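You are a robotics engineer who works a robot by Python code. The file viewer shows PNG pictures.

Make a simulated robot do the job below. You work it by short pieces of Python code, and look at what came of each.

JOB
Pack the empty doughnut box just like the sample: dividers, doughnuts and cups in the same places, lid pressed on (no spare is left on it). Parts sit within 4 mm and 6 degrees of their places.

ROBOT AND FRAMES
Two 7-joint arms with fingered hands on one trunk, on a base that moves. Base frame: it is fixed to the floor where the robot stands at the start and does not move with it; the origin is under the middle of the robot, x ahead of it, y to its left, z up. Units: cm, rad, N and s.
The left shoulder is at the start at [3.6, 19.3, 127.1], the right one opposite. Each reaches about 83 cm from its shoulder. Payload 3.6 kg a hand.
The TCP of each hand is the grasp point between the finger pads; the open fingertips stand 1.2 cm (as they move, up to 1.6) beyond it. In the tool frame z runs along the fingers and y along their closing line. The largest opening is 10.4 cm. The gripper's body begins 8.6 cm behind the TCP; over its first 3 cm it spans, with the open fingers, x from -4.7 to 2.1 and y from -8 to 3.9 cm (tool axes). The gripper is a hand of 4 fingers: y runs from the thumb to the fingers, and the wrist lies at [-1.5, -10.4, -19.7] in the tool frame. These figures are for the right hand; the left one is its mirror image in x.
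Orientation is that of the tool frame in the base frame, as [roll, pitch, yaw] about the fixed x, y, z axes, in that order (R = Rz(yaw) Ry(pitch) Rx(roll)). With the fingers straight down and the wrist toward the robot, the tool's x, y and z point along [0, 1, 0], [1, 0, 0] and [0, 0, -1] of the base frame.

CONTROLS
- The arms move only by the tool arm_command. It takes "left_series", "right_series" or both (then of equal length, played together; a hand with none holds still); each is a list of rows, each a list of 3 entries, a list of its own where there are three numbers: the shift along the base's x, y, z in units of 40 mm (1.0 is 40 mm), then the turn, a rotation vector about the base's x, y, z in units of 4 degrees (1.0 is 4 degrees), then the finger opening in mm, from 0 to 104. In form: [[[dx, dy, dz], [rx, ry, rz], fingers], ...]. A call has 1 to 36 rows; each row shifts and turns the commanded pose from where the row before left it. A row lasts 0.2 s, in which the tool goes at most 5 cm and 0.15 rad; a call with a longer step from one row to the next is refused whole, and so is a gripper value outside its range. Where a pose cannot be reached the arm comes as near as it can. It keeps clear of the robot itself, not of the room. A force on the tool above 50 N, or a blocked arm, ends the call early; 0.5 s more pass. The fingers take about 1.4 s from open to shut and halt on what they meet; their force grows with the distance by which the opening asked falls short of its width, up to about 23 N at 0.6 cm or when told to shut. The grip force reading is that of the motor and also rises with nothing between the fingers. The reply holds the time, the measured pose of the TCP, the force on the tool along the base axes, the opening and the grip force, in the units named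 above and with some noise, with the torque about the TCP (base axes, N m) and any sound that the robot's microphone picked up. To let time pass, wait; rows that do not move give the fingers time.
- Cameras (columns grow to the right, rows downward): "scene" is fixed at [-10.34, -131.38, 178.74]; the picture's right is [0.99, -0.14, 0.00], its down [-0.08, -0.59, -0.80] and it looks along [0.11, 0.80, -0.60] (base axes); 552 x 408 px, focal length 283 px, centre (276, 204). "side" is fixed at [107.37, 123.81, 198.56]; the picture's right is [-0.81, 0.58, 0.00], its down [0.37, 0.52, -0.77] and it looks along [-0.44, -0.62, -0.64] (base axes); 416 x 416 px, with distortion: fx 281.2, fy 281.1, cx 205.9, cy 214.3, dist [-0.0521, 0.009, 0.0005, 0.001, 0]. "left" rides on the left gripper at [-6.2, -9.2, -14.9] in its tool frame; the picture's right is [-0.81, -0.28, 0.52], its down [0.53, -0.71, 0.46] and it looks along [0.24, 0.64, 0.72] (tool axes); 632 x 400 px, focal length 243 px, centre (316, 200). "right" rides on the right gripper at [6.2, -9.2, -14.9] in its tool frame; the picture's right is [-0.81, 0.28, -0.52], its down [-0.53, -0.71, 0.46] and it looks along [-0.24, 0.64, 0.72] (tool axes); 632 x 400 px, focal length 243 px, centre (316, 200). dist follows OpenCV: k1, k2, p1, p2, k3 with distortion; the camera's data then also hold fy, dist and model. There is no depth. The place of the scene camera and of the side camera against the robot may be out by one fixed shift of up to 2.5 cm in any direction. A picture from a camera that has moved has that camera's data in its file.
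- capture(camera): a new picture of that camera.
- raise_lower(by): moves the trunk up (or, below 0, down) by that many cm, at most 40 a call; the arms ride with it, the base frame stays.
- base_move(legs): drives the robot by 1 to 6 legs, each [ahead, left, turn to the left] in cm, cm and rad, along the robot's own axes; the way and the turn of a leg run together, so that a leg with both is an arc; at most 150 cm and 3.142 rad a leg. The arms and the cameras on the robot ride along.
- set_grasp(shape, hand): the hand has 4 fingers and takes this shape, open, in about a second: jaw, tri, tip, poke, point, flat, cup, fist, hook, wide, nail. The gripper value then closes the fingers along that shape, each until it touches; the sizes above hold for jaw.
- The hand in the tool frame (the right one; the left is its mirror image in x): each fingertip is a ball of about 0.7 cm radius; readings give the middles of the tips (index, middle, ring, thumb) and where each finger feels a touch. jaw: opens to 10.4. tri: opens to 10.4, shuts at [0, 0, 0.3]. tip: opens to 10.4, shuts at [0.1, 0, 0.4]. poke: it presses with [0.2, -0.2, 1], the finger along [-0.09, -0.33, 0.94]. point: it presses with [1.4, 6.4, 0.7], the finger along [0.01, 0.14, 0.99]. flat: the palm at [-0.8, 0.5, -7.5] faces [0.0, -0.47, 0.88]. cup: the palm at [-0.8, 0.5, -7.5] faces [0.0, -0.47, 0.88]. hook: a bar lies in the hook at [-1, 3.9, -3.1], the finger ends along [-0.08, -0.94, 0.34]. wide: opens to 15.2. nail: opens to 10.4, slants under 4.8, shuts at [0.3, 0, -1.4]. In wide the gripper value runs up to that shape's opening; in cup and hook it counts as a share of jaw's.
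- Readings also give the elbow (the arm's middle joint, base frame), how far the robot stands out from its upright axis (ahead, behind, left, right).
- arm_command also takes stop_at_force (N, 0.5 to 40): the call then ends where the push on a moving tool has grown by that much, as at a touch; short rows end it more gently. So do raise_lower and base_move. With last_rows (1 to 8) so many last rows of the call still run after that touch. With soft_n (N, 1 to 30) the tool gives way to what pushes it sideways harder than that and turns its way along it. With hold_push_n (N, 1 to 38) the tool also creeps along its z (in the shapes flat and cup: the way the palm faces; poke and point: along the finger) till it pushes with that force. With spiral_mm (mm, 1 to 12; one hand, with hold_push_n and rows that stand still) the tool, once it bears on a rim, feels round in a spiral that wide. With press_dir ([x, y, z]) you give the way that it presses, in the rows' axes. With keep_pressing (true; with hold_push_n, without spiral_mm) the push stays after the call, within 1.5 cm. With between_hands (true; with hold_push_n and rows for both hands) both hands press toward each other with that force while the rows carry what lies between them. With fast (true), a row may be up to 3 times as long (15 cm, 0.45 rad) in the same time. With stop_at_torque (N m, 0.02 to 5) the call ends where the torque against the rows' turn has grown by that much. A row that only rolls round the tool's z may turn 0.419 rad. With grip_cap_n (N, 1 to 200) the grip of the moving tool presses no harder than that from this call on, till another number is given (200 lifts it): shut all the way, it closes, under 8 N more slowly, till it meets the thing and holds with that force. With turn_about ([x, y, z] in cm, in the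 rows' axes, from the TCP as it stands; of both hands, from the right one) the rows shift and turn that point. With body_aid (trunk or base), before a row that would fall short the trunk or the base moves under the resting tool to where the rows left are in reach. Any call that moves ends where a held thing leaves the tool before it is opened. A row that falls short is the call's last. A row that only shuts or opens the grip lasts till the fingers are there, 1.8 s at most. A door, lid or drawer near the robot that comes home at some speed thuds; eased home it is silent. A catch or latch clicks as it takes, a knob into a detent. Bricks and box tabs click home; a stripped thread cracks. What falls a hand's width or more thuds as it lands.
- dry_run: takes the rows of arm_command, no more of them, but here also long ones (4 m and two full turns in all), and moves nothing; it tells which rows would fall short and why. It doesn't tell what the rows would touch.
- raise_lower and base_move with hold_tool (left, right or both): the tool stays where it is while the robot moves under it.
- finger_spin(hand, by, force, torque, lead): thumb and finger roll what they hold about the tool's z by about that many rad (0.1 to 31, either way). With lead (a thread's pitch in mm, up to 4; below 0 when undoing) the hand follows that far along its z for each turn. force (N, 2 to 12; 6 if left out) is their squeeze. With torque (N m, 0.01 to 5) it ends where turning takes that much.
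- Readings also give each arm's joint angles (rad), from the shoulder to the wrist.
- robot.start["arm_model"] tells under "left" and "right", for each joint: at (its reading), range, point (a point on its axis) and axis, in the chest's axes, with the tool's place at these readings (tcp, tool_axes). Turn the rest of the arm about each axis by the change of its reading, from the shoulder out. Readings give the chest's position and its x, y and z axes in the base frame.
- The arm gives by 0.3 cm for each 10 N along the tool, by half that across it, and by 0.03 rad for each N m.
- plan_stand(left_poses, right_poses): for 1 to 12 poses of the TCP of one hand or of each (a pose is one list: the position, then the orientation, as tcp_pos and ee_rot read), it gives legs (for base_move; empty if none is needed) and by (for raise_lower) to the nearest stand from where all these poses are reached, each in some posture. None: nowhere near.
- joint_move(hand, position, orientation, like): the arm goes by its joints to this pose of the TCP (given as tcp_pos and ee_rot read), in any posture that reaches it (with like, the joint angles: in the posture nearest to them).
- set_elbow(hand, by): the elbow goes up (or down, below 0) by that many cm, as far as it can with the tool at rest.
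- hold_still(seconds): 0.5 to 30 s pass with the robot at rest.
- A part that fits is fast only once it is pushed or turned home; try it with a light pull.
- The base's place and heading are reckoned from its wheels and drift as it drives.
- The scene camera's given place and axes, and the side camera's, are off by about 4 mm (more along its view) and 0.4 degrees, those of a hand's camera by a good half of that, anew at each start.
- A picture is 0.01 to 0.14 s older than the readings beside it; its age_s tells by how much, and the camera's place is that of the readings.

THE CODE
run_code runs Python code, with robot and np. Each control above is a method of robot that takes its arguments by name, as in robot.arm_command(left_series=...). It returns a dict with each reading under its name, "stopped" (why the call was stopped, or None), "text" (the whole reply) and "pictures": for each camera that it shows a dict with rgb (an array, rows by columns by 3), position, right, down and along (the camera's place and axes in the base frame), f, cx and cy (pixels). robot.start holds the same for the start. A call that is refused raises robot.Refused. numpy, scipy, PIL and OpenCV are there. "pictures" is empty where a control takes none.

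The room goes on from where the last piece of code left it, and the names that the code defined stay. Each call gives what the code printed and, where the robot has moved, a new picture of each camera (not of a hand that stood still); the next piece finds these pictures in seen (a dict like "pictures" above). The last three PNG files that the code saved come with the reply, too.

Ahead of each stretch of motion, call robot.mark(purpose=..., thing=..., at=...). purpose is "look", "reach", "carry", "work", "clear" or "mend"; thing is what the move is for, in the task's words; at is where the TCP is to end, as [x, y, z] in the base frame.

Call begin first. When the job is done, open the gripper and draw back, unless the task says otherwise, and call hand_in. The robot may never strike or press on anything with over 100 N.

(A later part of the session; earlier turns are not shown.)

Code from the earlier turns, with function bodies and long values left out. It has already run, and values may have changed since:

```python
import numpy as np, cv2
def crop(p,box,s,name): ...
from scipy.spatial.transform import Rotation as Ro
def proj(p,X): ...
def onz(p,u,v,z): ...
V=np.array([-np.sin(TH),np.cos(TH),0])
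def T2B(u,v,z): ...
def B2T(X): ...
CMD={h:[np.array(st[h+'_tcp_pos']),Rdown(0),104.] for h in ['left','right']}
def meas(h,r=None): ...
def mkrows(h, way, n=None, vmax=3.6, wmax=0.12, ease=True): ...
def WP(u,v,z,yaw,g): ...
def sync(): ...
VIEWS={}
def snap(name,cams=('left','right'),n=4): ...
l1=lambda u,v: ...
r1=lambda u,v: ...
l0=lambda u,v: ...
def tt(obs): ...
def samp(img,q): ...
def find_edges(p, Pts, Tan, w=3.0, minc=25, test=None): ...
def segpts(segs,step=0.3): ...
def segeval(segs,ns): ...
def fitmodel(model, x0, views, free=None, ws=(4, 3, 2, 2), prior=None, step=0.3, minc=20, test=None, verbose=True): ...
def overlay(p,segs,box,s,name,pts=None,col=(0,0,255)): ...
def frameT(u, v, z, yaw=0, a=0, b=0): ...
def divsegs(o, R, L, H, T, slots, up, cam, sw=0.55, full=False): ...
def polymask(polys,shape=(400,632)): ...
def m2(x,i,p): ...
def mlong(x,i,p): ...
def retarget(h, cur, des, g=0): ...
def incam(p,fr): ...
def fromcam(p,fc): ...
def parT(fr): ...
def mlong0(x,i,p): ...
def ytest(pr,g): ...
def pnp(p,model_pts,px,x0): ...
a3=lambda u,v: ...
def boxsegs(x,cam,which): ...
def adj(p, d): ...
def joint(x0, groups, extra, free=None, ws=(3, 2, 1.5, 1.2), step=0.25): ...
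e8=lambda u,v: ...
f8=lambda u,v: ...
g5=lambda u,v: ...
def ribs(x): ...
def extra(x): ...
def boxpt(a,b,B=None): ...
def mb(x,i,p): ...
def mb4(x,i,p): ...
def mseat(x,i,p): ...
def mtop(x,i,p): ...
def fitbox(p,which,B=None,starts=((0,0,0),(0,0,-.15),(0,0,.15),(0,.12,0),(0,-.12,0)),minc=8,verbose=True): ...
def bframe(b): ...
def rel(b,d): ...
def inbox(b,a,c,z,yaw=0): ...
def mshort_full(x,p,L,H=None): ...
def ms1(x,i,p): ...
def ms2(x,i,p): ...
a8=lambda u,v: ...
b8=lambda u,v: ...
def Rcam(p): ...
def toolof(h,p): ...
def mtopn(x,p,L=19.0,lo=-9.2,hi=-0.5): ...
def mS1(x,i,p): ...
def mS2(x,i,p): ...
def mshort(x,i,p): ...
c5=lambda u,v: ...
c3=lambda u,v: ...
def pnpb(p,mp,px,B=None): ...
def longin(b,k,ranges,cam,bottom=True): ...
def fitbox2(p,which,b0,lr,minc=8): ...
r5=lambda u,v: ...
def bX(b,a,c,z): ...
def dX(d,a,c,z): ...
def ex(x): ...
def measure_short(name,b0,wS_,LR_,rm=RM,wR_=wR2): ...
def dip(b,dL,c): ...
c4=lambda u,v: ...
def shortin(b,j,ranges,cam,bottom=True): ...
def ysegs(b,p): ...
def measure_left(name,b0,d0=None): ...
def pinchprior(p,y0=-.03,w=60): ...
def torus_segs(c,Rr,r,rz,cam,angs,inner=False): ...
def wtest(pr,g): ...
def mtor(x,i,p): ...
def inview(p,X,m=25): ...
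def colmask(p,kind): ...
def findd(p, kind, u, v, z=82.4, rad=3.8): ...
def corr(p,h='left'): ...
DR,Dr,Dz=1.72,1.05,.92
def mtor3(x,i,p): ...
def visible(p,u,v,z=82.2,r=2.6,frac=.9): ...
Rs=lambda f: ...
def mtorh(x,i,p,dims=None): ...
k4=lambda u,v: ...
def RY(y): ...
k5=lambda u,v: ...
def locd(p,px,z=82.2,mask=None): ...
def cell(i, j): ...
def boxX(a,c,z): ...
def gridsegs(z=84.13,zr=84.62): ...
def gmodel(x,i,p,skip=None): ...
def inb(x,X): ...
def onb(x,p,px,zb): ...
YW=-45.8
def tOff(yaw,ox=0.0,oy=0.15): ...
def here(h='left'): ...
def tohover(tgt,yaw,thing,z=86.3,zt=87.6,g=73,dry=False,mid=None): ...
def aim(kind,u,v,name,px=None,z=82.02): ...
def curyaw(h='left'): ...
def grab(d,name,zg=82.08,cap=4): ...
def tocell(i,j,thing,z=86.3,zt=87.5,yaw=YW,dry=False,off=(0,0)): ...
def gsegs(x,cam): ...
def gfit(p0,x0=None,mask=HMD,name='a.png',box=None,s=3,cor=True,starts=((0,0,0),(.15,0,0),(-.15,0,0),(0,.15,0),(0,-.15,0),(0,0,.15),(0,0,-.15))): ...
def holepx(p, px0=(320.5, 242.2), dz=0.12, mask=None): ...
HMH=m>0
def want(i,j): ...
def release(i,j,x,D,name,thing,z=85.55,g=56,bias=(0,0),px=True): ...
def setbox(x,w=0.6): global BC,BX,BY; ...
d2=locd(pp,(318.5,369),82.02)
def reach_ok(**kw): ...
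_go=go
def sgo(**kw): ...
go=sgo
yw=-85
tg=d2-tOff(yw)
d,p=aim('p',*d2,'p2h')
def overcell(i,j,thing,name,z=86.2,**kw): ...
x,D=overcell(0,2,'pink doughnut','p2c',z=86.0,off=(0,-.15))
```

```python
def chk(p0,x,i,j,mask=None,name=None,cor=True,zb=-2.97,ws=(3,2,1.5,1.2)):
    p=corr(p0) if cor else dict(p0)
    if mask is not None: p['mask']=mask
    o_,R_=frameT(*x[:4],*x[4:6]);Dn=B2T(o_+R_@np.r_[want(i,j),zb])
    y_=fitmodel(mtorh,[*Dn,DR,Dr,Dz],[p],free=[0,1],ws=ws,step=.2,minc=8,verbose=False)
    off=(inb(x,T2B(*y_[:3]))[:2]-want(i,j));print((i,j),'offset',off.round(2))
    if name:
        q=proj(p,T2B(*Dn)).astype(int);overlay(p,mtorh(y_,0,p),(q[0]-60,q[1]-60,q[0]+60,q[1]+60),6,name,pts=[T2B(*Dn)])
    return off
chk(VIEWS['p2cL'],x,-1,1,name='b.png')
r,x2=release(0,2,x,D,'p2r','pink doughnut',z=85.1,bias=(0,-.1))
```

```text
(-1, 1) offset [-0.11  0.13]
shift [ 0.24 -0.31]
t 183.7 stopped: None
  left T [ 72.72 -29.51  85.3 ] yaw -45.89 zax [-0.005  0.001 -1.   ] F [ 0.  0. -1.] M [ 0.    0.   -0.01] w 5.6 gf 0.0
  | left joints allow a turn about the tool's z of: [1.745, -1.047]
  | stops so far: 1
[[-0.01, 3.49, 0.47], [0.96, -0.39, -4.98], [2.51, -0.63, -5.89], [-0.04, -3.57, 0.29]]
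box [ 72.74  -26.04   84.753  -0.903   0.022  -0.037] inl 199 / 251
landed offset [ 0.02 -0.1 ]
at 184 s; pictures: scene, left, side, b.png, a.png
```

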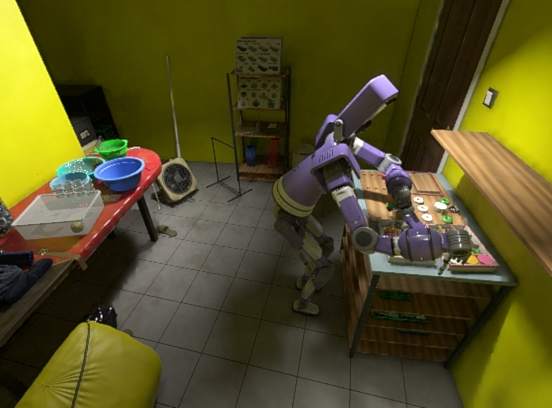

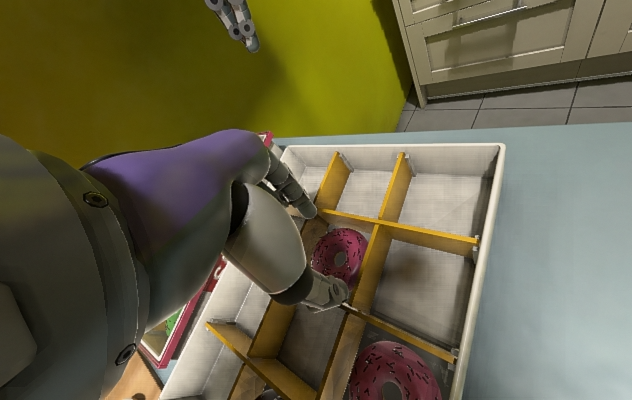

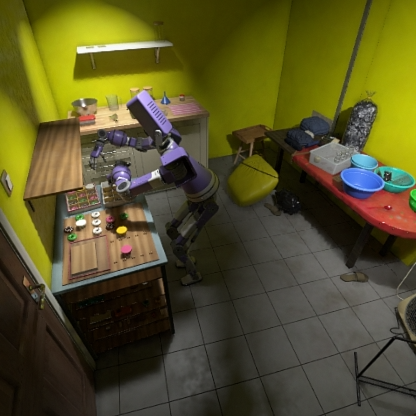

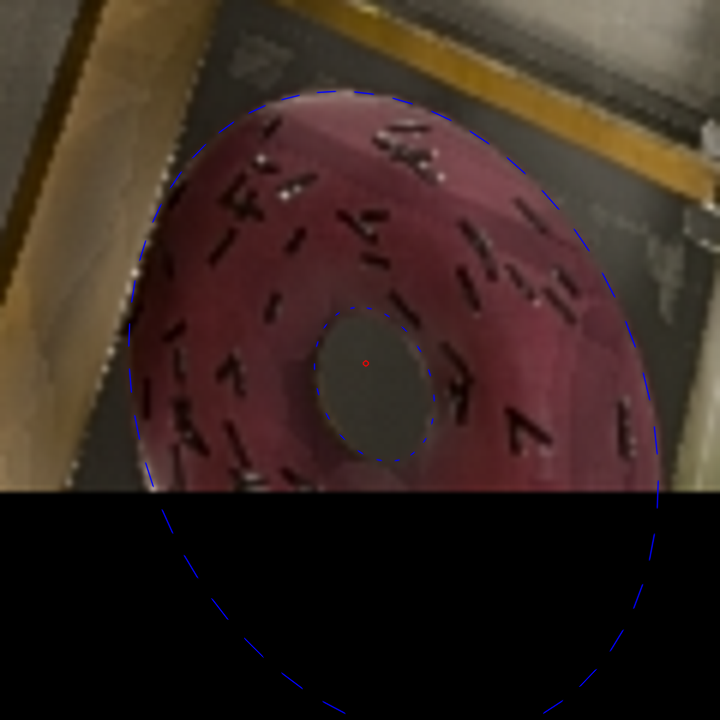

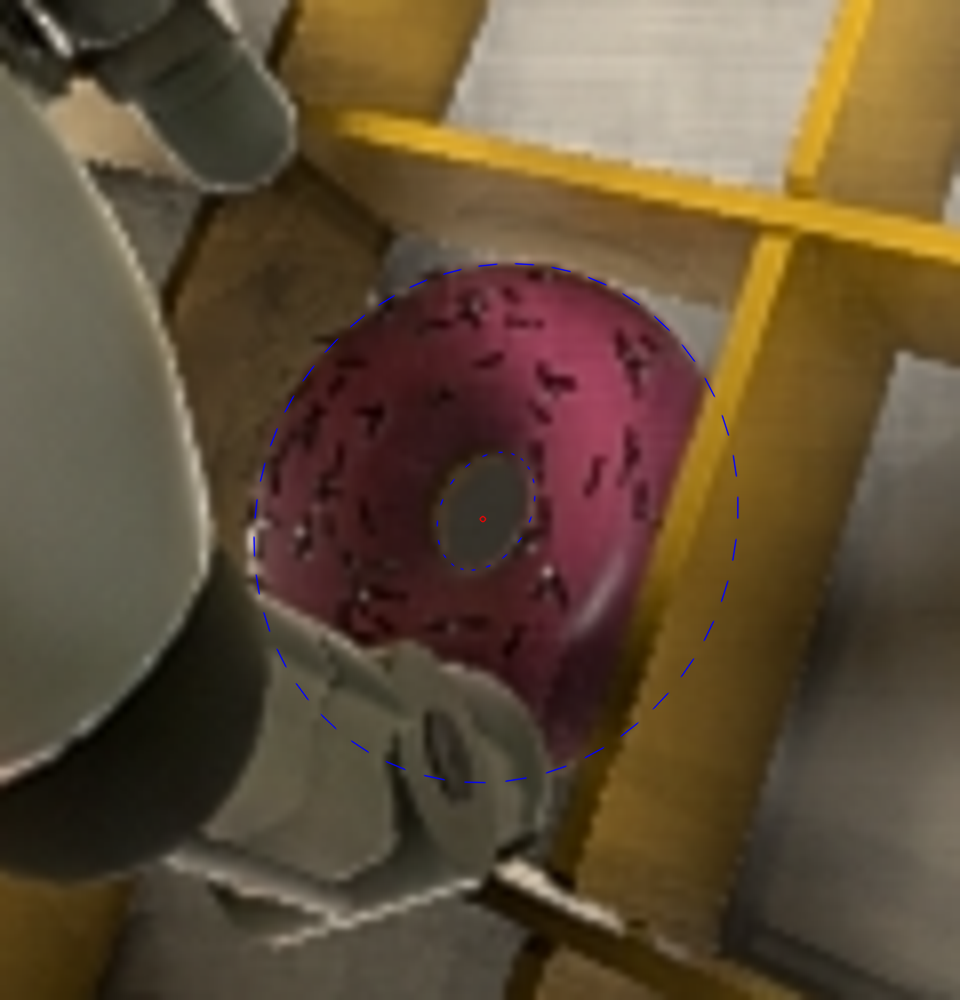

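```python
setbox((x+x2)/2,.6)
CMD['left'][0]=CMD['left'][0]+T2B(0,0.03,0.12)
def fetch(kind,uv,thing,name,yaws=(YW,-55,-65,-80),**kw):
    for yw in yaws:
        tg=np.array(uv)-tOff(yw)
        try: r=tohover(tg,yw,thing,z=85.8,**kw);break
        except RuntimeError as e:
            print(yw,e)
            if 'fell' in str(e): raise
    else: raise RuntimeError('no yaw')
    return aim(kind,*uv,name)
d,p=fetch('g',(72.33,1.7),'green doughnut','g1h')
```

```text
t 187.0 stopped: None
  left T [72.06  1.99 85.71] yaw -45.89 zax [-0.004 -0.    -1.   ] F [ 0.6 -0.6 -0.2] M [0.04 0.02 0.04] w 7.35 gf 0.0
  | left joints allow a turn about the tool's z of: [3.84, -2.094]
  | stops so far: 1
n 117 med|r| 0.363 inl 0.71 sd [0.008 0.007]
start [72.3   1.54] fit [72.53  1.7 ] tcp by cam [72.14  1.85 85.88] cmd [72.23  1.81 85.8 ]
at 187 s; pictures: scene, left, side, a.png
```

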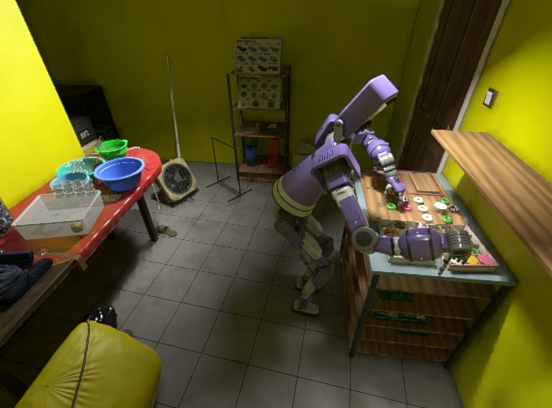

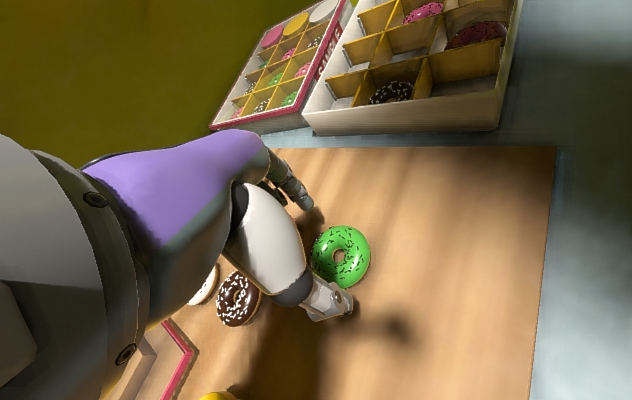

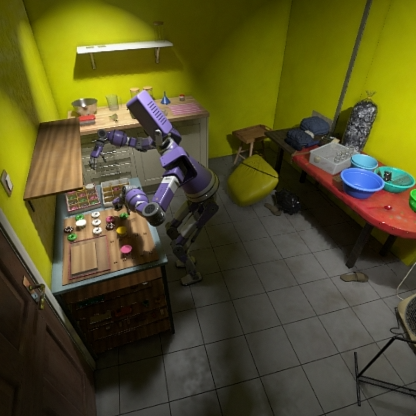

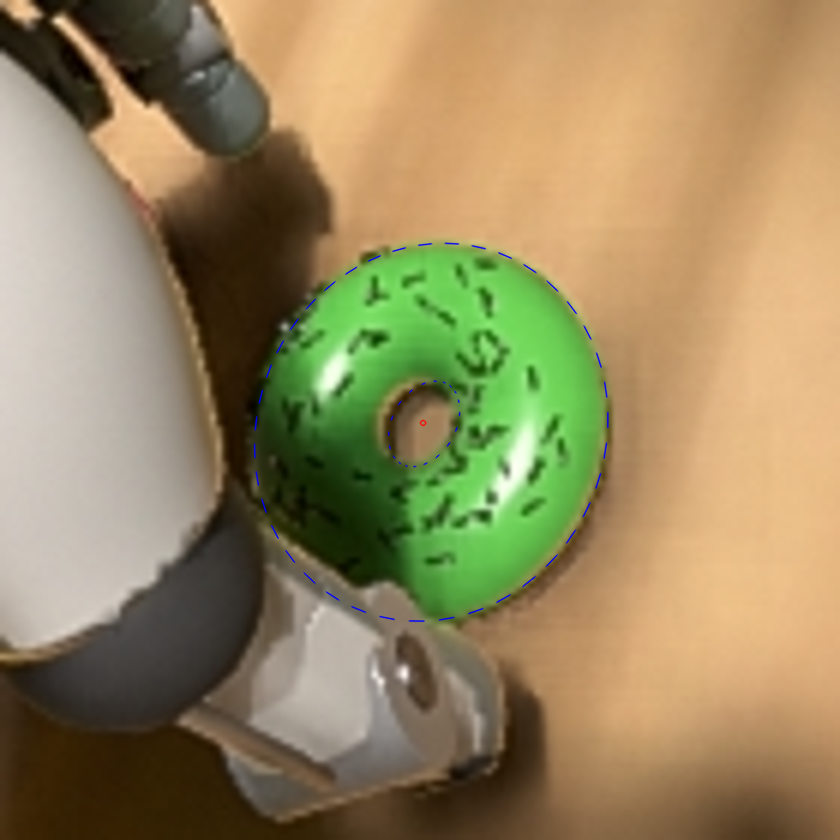

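```python
def goodgrip(r):
    T=r['left_touch'];F=r['left_fingertips']
    ok=(not r['stopped']) and T[0] is not None and T[3] is not None and 4.75<r['left_grip_width']<5.3 and abs(T[0][2]-F[0][2])<.2 and abs(T[3][2]-F[3][2])<.2 and abs(T[0][0]-F[0][0])<.25 and abs(T[3][0]-F[3][0])<.25
    print('good grip' if ok else 'CHECK GRIP');return ok
r=grab(d,'g1h',zg=82.1)
if goodgrip(r): x,D=overcell(-1,0,'green doughnut','g1c',z=86.3)
```

```text
target [72.51  1.77]
t 189.1 stopped: None
  left T [72.5   1.95 82.08] yaw -45.89 zax [-0.004 -0.    -1.   ] F [-0.3  0.3 -0.6] M [-0.01  0.03 -0.01] w 7.35 gf 0.1
  | left joints allow a turn about the tool's z of: [3.665, -1.222]
  | stops so far: 1
t 190.6 stopped: None
  left T [72.5   1.96 82.08] yaw -45.89 zax [-0.005  0.001 -1.   ] F [ 0.2 -1.3  0.1] M [-0.02  0.03 -0.01] w 5.03 gf 4.4
  | left_touch: [[-0.04, 2.5, 0.37], -, -, [-0.08, -2.85, 0.26]]
  | left joints allow a turn about the tool's z of: [3.665, -1.222]
  | stops so far: 1
[[0.1, 2.96, 0.42], [0.91, -0.37, -4.86], [2.53, -0.68, -5.74], [0.12, -3.49, 0.26]]
good grip
t 193.5 stopped: None
  left T [ 66.21 -15.96  86.21] yaw -45.84 zax [-0.006  0.001 -1.   ] F [ 0.  -0.1  0.2] M [0.04 0.   0.  ] w 4.89 gf 4.5
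  | left_touch: [[-0.11, 2.52, 0.43], -, -, [-0.1, -2.97, 0.33]]
  | left joints allow a turn about the tool's z of: [4.014, -1.745]
  | stops so far: 1
[[0.1, 2.96, 0.42], [0.91, -0.27, -5.48], [2.46, -0.56, -6.19], [0.12, -3.49, 0.26]]
box [ 72.715 -26.153  84.671  -0.939  -0.057  -0.011] inl 246 / 316
held doughnut, tool [-0.1  -0.01  0.12] px [322.5 244. ]
doughnut off [-0.16  0.1 ] tcp off [-0.08  0.16  1.61]
at 194 s; pictures: scene, left, side, a.png
```

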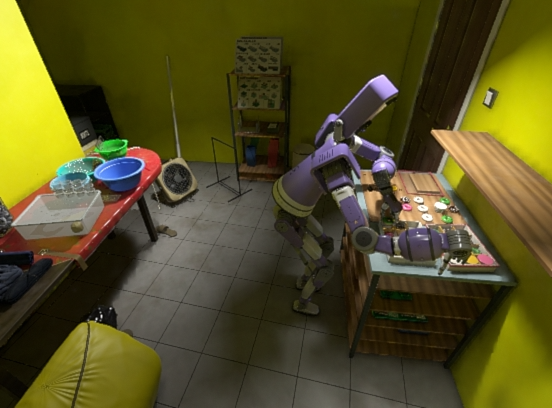

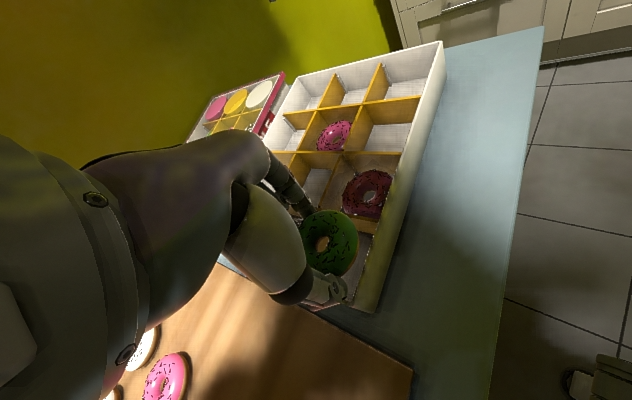

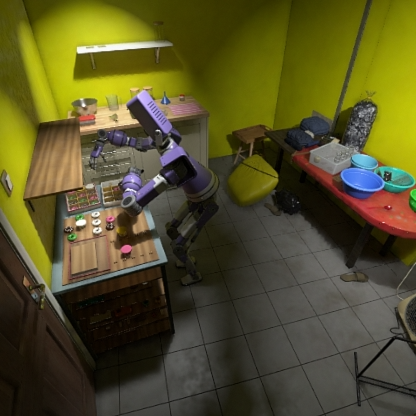

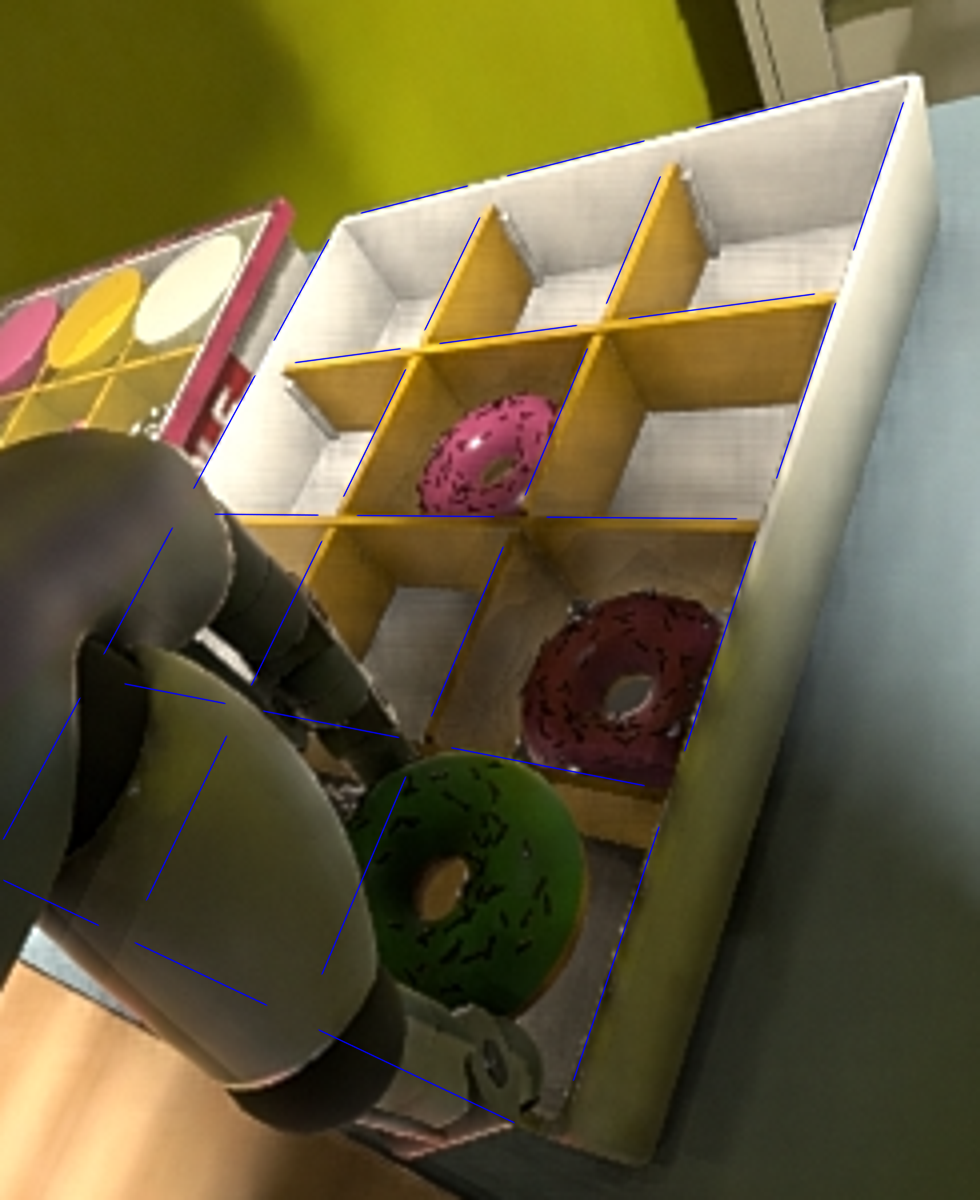

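```python
r,x2=release(-1,0,x,D,'g1r','green doughnut',z=85.6,bias=(0,-.05))
import shutil
if x2 is not None and r['left_touch'][0] is None:
    shutil.copy('a.png','b.png');setbox((x+x2)/2,.6)
    d,p=fetch('p',(80.95,1.85),'pink doughnut','p3h')
```

```text
shift [ 0.15 -0.15]
t 195.6 stopped: None
  left T [ 66.53 -16.12  85.58] yaw -45.78 zax [-0.009  0.001 -1.   ] F [ 0.5  0.4 -0.2] M [ 0.01 -0.01  0.  ] w 5.78 gf 0.0
  | left joints allow a turn about the tool's z of: [4.014, -1.745]
  | stops so far: 1
[[-0.06, 3.51, 0.41], [0.9, -0.39, -5.07], [2.47, -0.7, -5.73], [-0.01, -3.67, 0.31]]
box [ 72.725 -25.985  84.552  -0.961   0.07    0.091] inl 269 / 309
landed offset [-0.22  0.04]
Traceback (most recent call last):
  File "code97", line 3, in <module>
    if x2 is not None and r['left_touch'][0] is None:
                          ~^^^^^^^^^^^^^^
KeyError: 'left_touch'
at 196 s; pictures: scene, left, side, a.png
```

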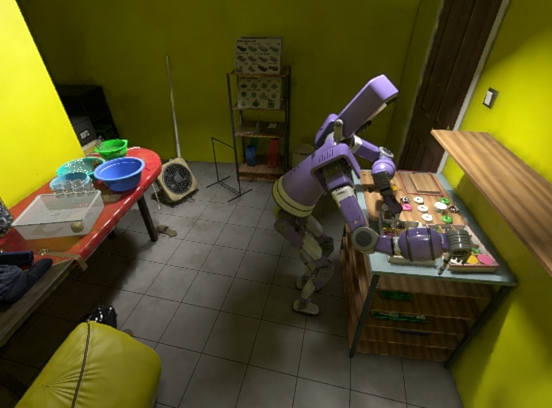

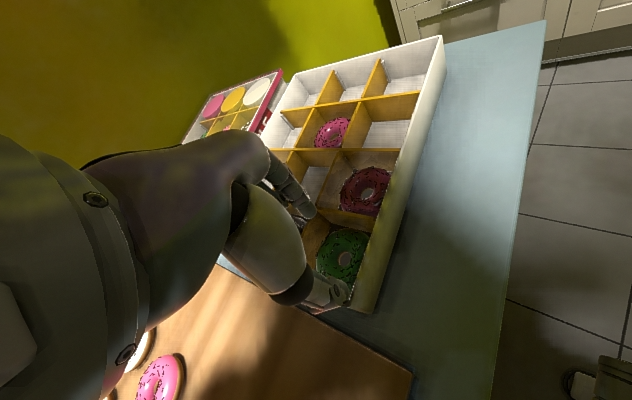

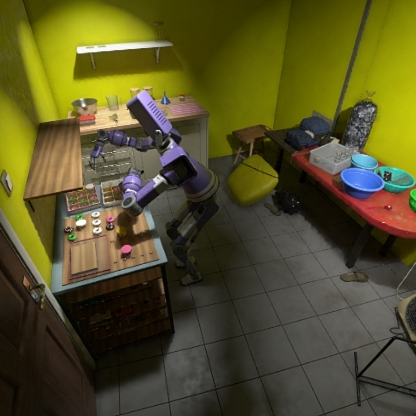

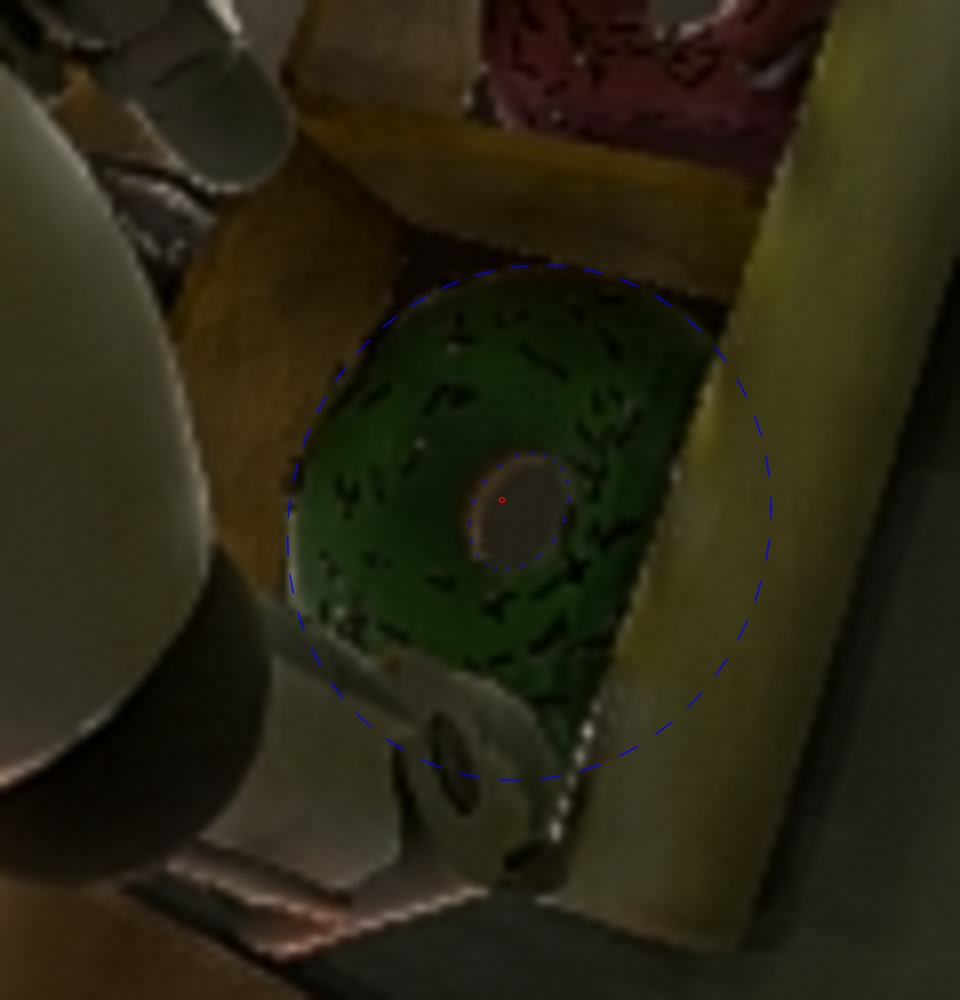

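```python
setbox((x+x2)/2,.6)
CMD['left'][1]=Ro.from_rotvec(V*0.006).as_matrix()@CMD['left'][1]
d,p=fetch('p',(80.95,1.85),'pink doughnut','p3h')
```

```text
t 198.2 stopped: None
  left T [80.88  2.21 85.62] yaw -45.84 zax [-0.    -0.001 -1.   ] F [ 0.1 -0.2 -0.2] M [-0.01  0.03  0.02] w 7.51 gf 0.0
  | left joints allow a turn about the tool's z of: [3.316, -2.443]
  | stops so far: 1
n 120 med|r| 0.268 inl 0.83 sd [0.007 0.006]
start [80.67  1.61] fit [80.91  1.7 ] tcp by cam [80.79  2.13 85.69] cmd [80.85  1.96 85.8 ]
at 198 s; pictures: scene, left, side, a.png
```

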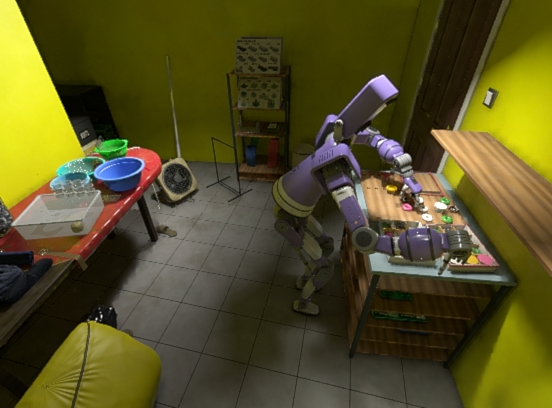

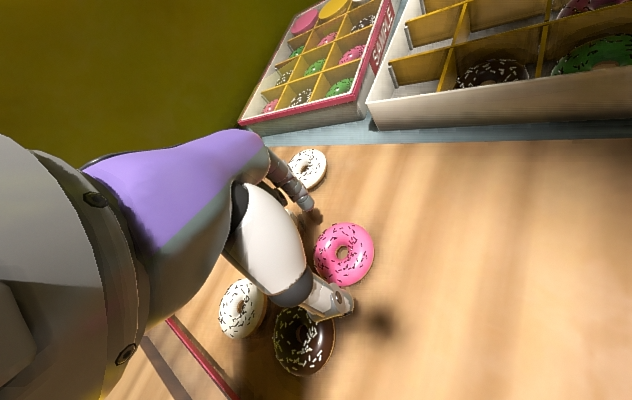

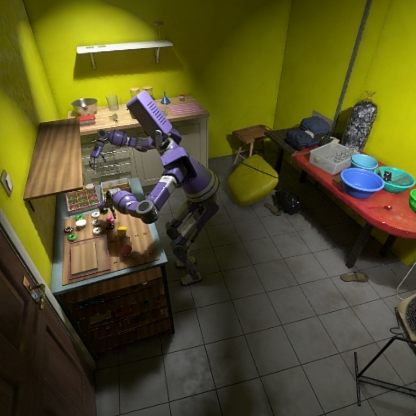

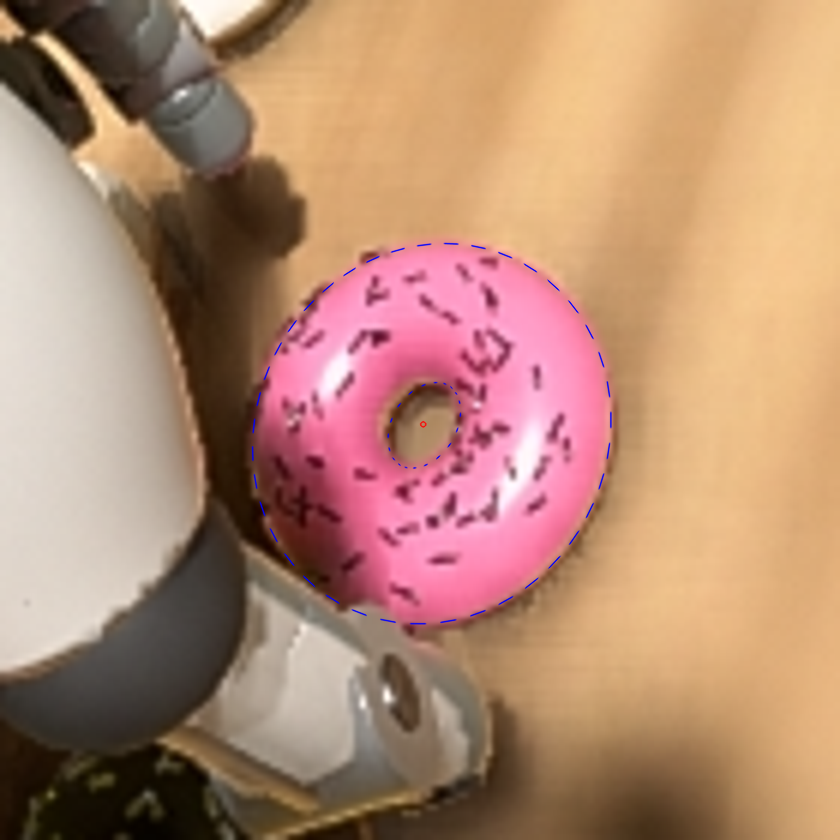

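```python
def resync(name,w=0.8):
    t,R=toolof('left',VIEWS[name+'L']);pm,Rm=meas('left')
    e=(t+pm)/2-CMD['left'][0];CMD['left'][0]=CMD['left'][0]+w*e;print('resync',B2T(e).round(2))
resync('p3h')
r=grab(d,'p3h',zg=82.12)
if goodgrip(r): x,D=overcell(1,0,'pink doughnut','p3c',z=86.4)
```

```text
resync [-0.01  0.21 -0.15]
target [80.84  1.81]
t 200.4 stopped: None
  left T [80.9   1.72 82.21] yaw -45.84 zax [ 0.002 -0.    -1.   ] F [-0.9 -0.2  0. ] M [-0.    0.04  0.01] w 7.51 gf 0.1
  | left joints allow a turn about the tool's z of: [3.142, -2.618]
  | stops so far: 1
t 202.3 stopped: None
  left T [80.89  1.72 82.22] yaw -45.84 zax [ 0.004  0.002 -1.   ] F [ 0.2 -0.6  0.2] M [-0.   -0.03  0.01] w 5.1 gf 4.0
  | left_touch: [[-0.03, 2.71, 0.39], -, -, [-0.04, -2.78, 0.31]]
  | left joints allow a turn about the tool's z of: [3.142, -2.618]
  | stops so far: 1
[[0.02, 3.21, 0.38], [0.92, -0.27, -5.2], [2.48, -0.7, -5.93], [-0.04, -3.45, 0.32]]
good grip
t 205.2 stopped: None
  left T [ 79.19 -16.36  86.56] yaw -45.84 zax [ 0.002  0.003 -1.   ] F [-0.3  0.4  1.2] M [0.04 0.   0.  ] w 5.08 gf 4.0
  | left_touch: [[-0.14, 2.64, 0.32], -, -, [-0.07, -2.82, 0.29]]
  | left joints allow a turn about the tool's z of: [2.094, -2.443]
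  | stops so far: 1
[[0.02, 3.21, 0.38], [0.86, -0.41, -5.47], [2.63, -0.38, -6.18], [-0.04, -3.45, 0.32]]
box [ 72.782 -26.159  84.665  -0.883  -0.01   -0.013] inl 331 / 374
held doughnut, tool [0.04 0.15 0.12] px [320.4 243.1]
doughnut off [-0.05 -0.03] tcp off [-0.19  0.04  1.89]
at 205 s; pictures: scene, left, side, a.png
```

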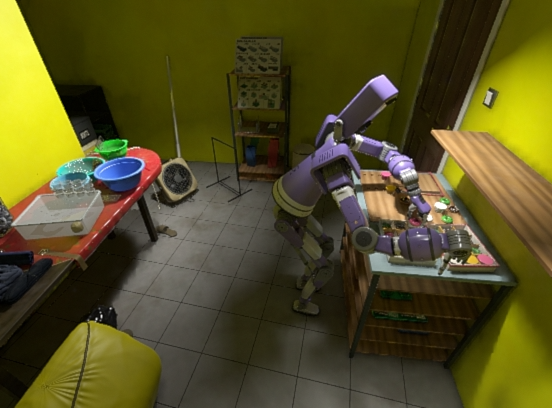

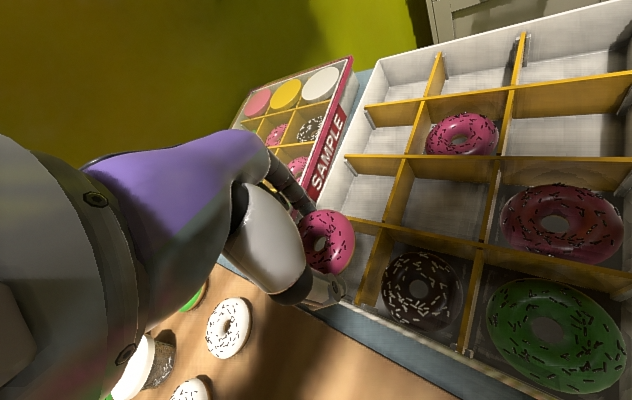

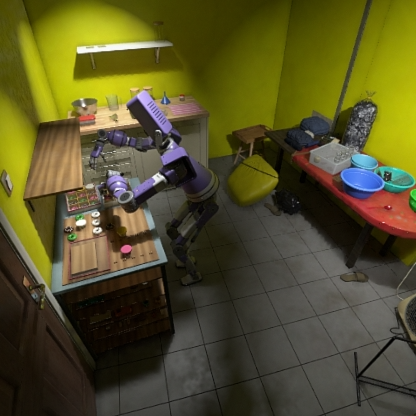

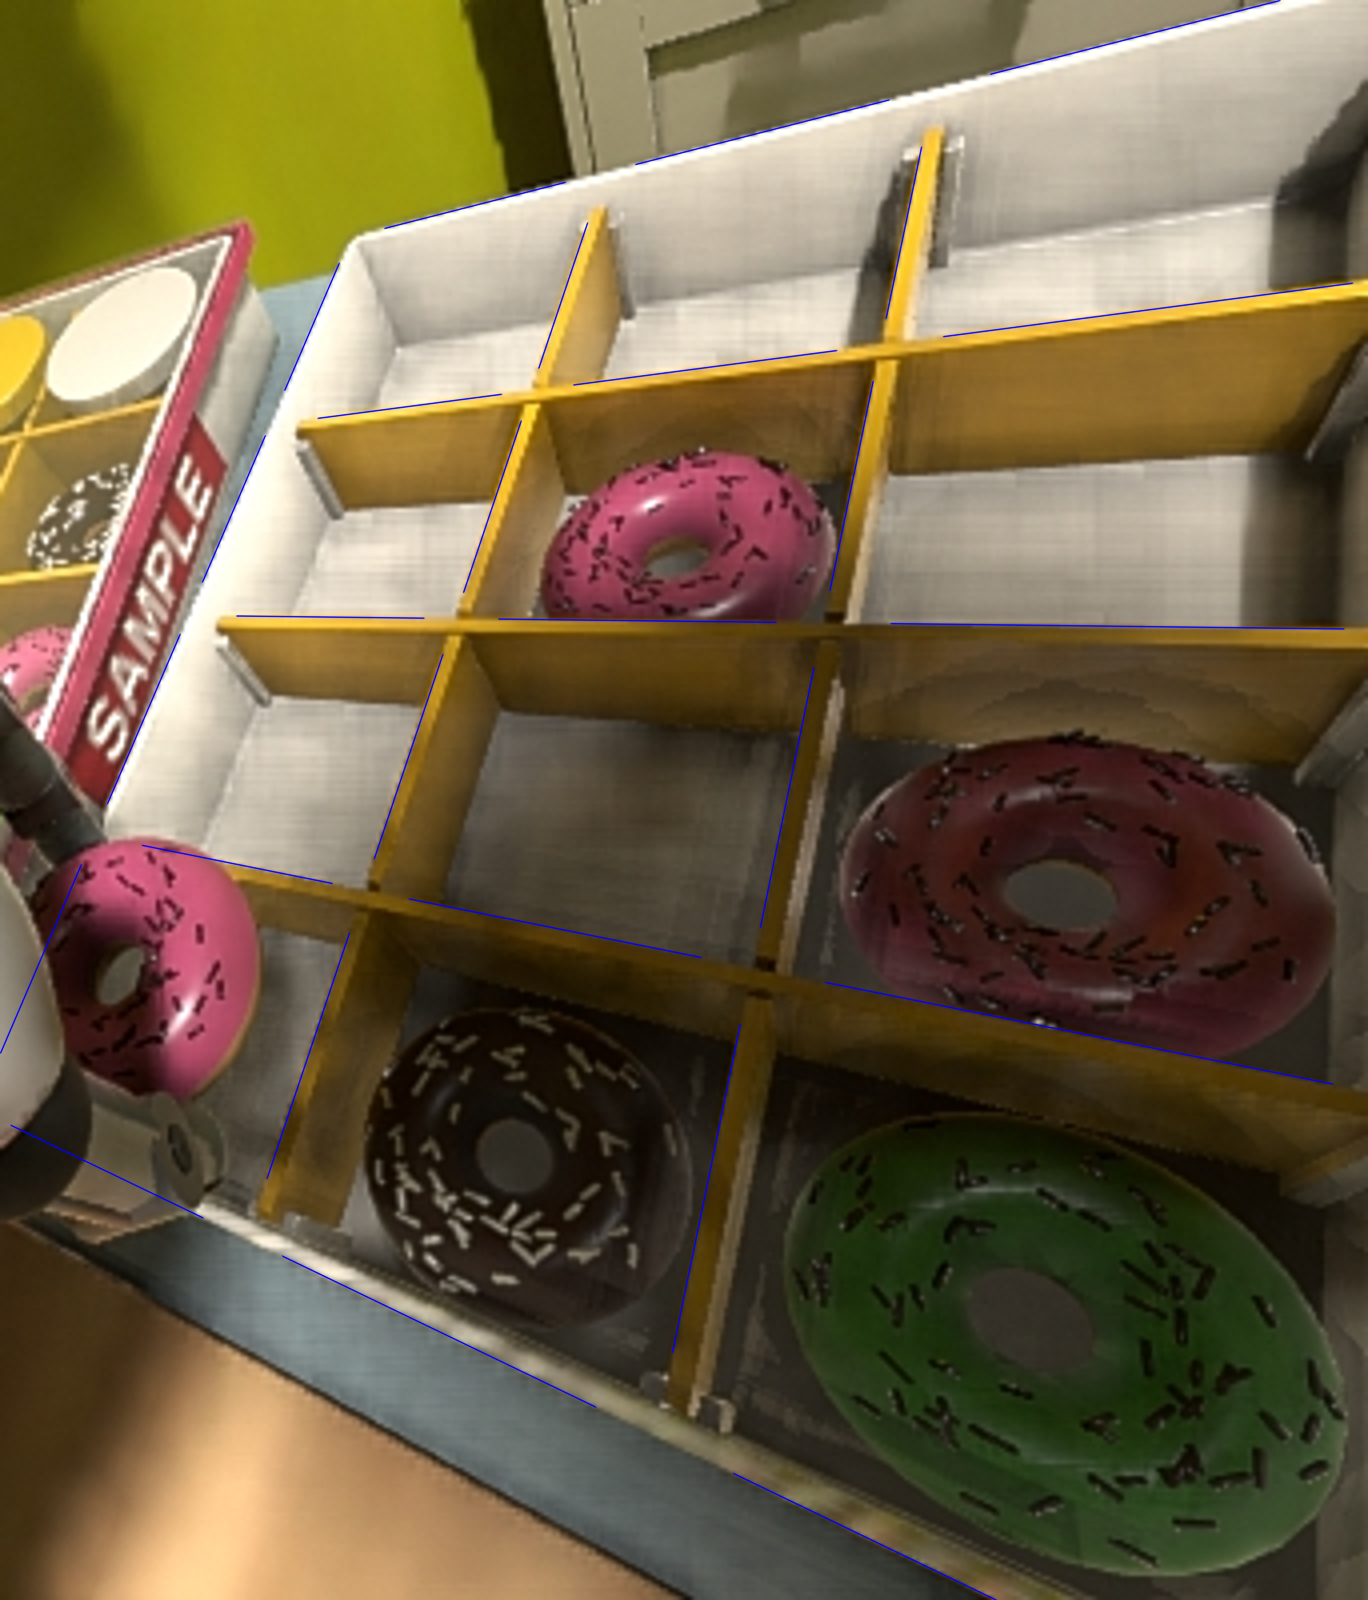

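```python
for ij in((0,0),(-1,0),(-1,1),(0,2)): chk(VIEWS['p3cL'],x,*ij)
r,x2=release(1,0,x,D,'p3r','pink doughnut',z=85.58,bias=(0,-.05))
```

```text
(0, 0) offset [-0.1 -0. ]
(-1, 0) offset [-0.02 -0.  ]
(-1, 1) offset [-0.19  0.07]
(0, 2) offset [-0.05 -0.18]
shift [ 0.05 -0.02]
t 207.4 stopped: None
  left T [ 79.27 -16.32  85.83] yaw -45.89 zax [ 0.002 -0.    -1.   ] F [-0.   0.1  0. ] M [0.   0.   0.04] w 5.64 gf 0.0
  | left joints allow a turn about the tool's z of: [2.094, -2.443]
  | stops so far: 1
[[0.04, 3.46, 0.36], [0.98, -0.38, -4.99], [2.58, -0.7, -5.84], [0.07, -3.6, 0.3]]
box [ 72.792 -25.917  84.621  -0.99    0.036  -0.024] inl 309 / 362
landed offset [-0.12 -0.  ]
at 207 s; pictures: scene, left, side, a.png
```

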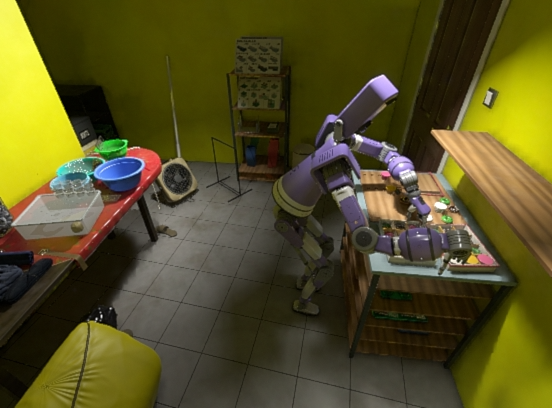

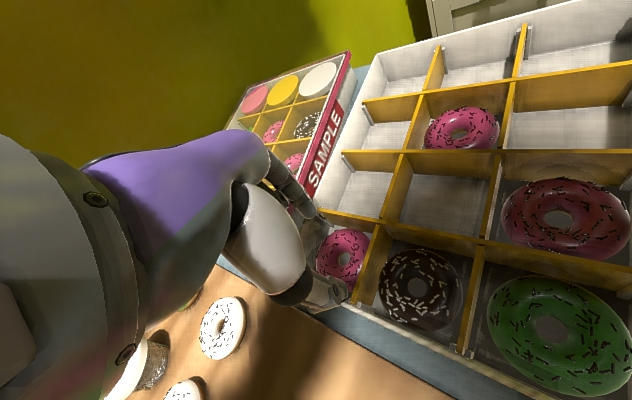

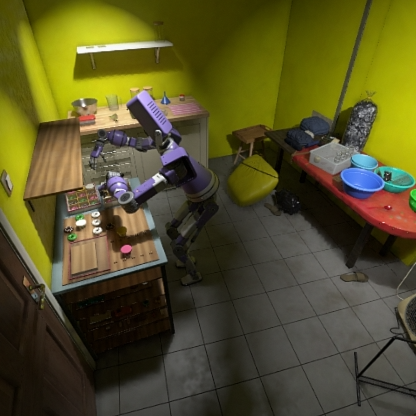

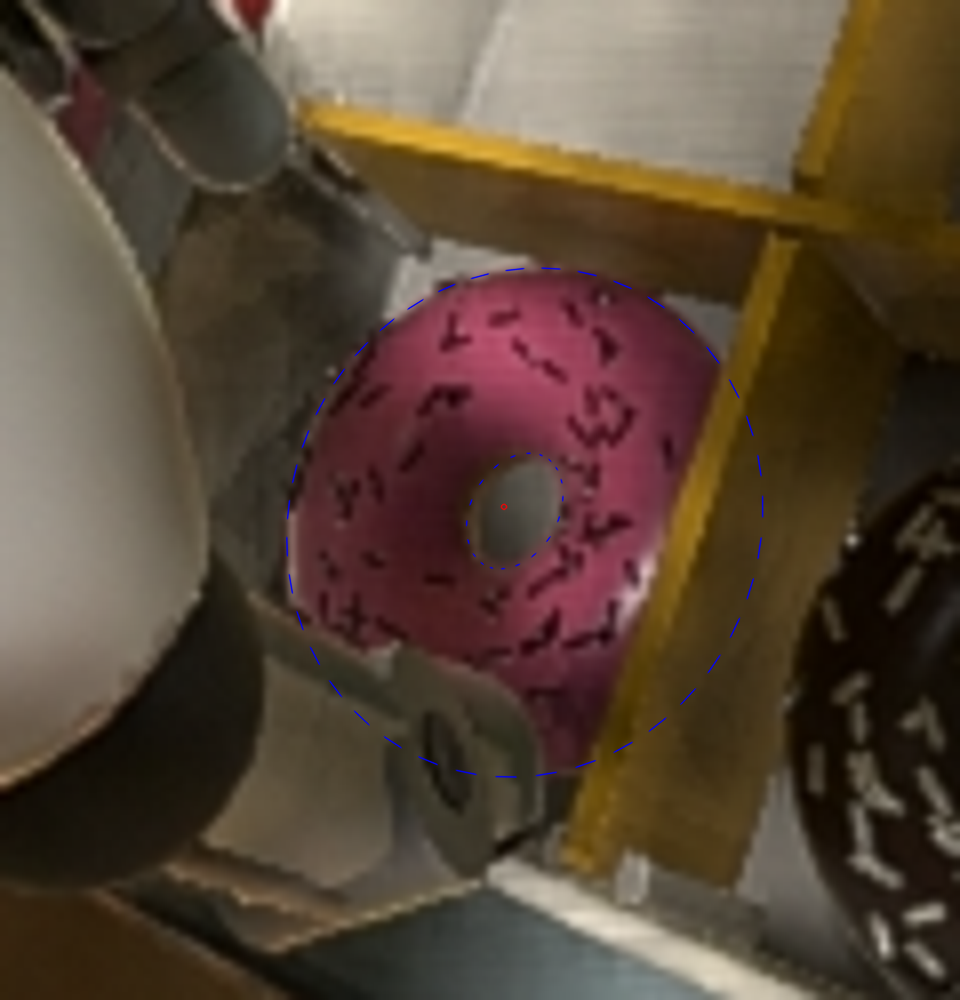

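```python
setbox((x+x2)/2,.6)
def bright(p,g=0.55):
    q=dict(p);q['rgb']=(255*(p['rgb']/255.)**g).astype(np.uint8);return q
def chk2(p0,x,i,j,px,name=None,zb=-2.97,mask=None,cor=True):
    p=bright(corr(p0) if cor else p0)
    if mask is not None: p['mask']=mask
    o_,R_=frameT(*x[:4],*x[4:6]);Dn=B2T(o_+R_@np.r_[want(i,j),zb]);c0=B2T(onz(p,*px,Dn[2]))
    y_=fitmodel(mtorh,[*c0,DR,Dr,Dz],[p],free=[0,1],ws=(1.8,1.5,1.2),step=.2,minc=6,verbose=False)
    off=(inb(x,T2B(*y_[:3]))[:2]-want(i,j));print((i,j),'hole px offset',(inb(x,T2B(*c0))[:2]-want(i,j)).round(2),'fit',off.round(2))
    if name:
        q=proj(p,T2B(*Dn)).astype(int);overlay(p,mtorh(y_,0,p),(q[0]-70,q[1]-70,q[0]+70,q[1]+70),6,name,pts=[T2B(*Dn)])
chk2(VIEWS['p3rL'],x2,0,0,(418,287),'a.png')
chk2(VIEWS['p3rL'],x2,-1,0,(549,329),'b.png')
for k in('s38scene','s38side'): print(k)
o=snap('m1',('right','side','scene'),n=1)
crop(o['right'],(180,0,320,70),8,'c.png')
```

```text
(0, 0) hole px offset [0.   0.24] fit [0.03 0.29]
(-1, 0) hole px offset [-0.3   0.09] fit [-0.35  0.12]
s38scene
s38side
at 207 s; pictures: a.png, b.png, c.png
```

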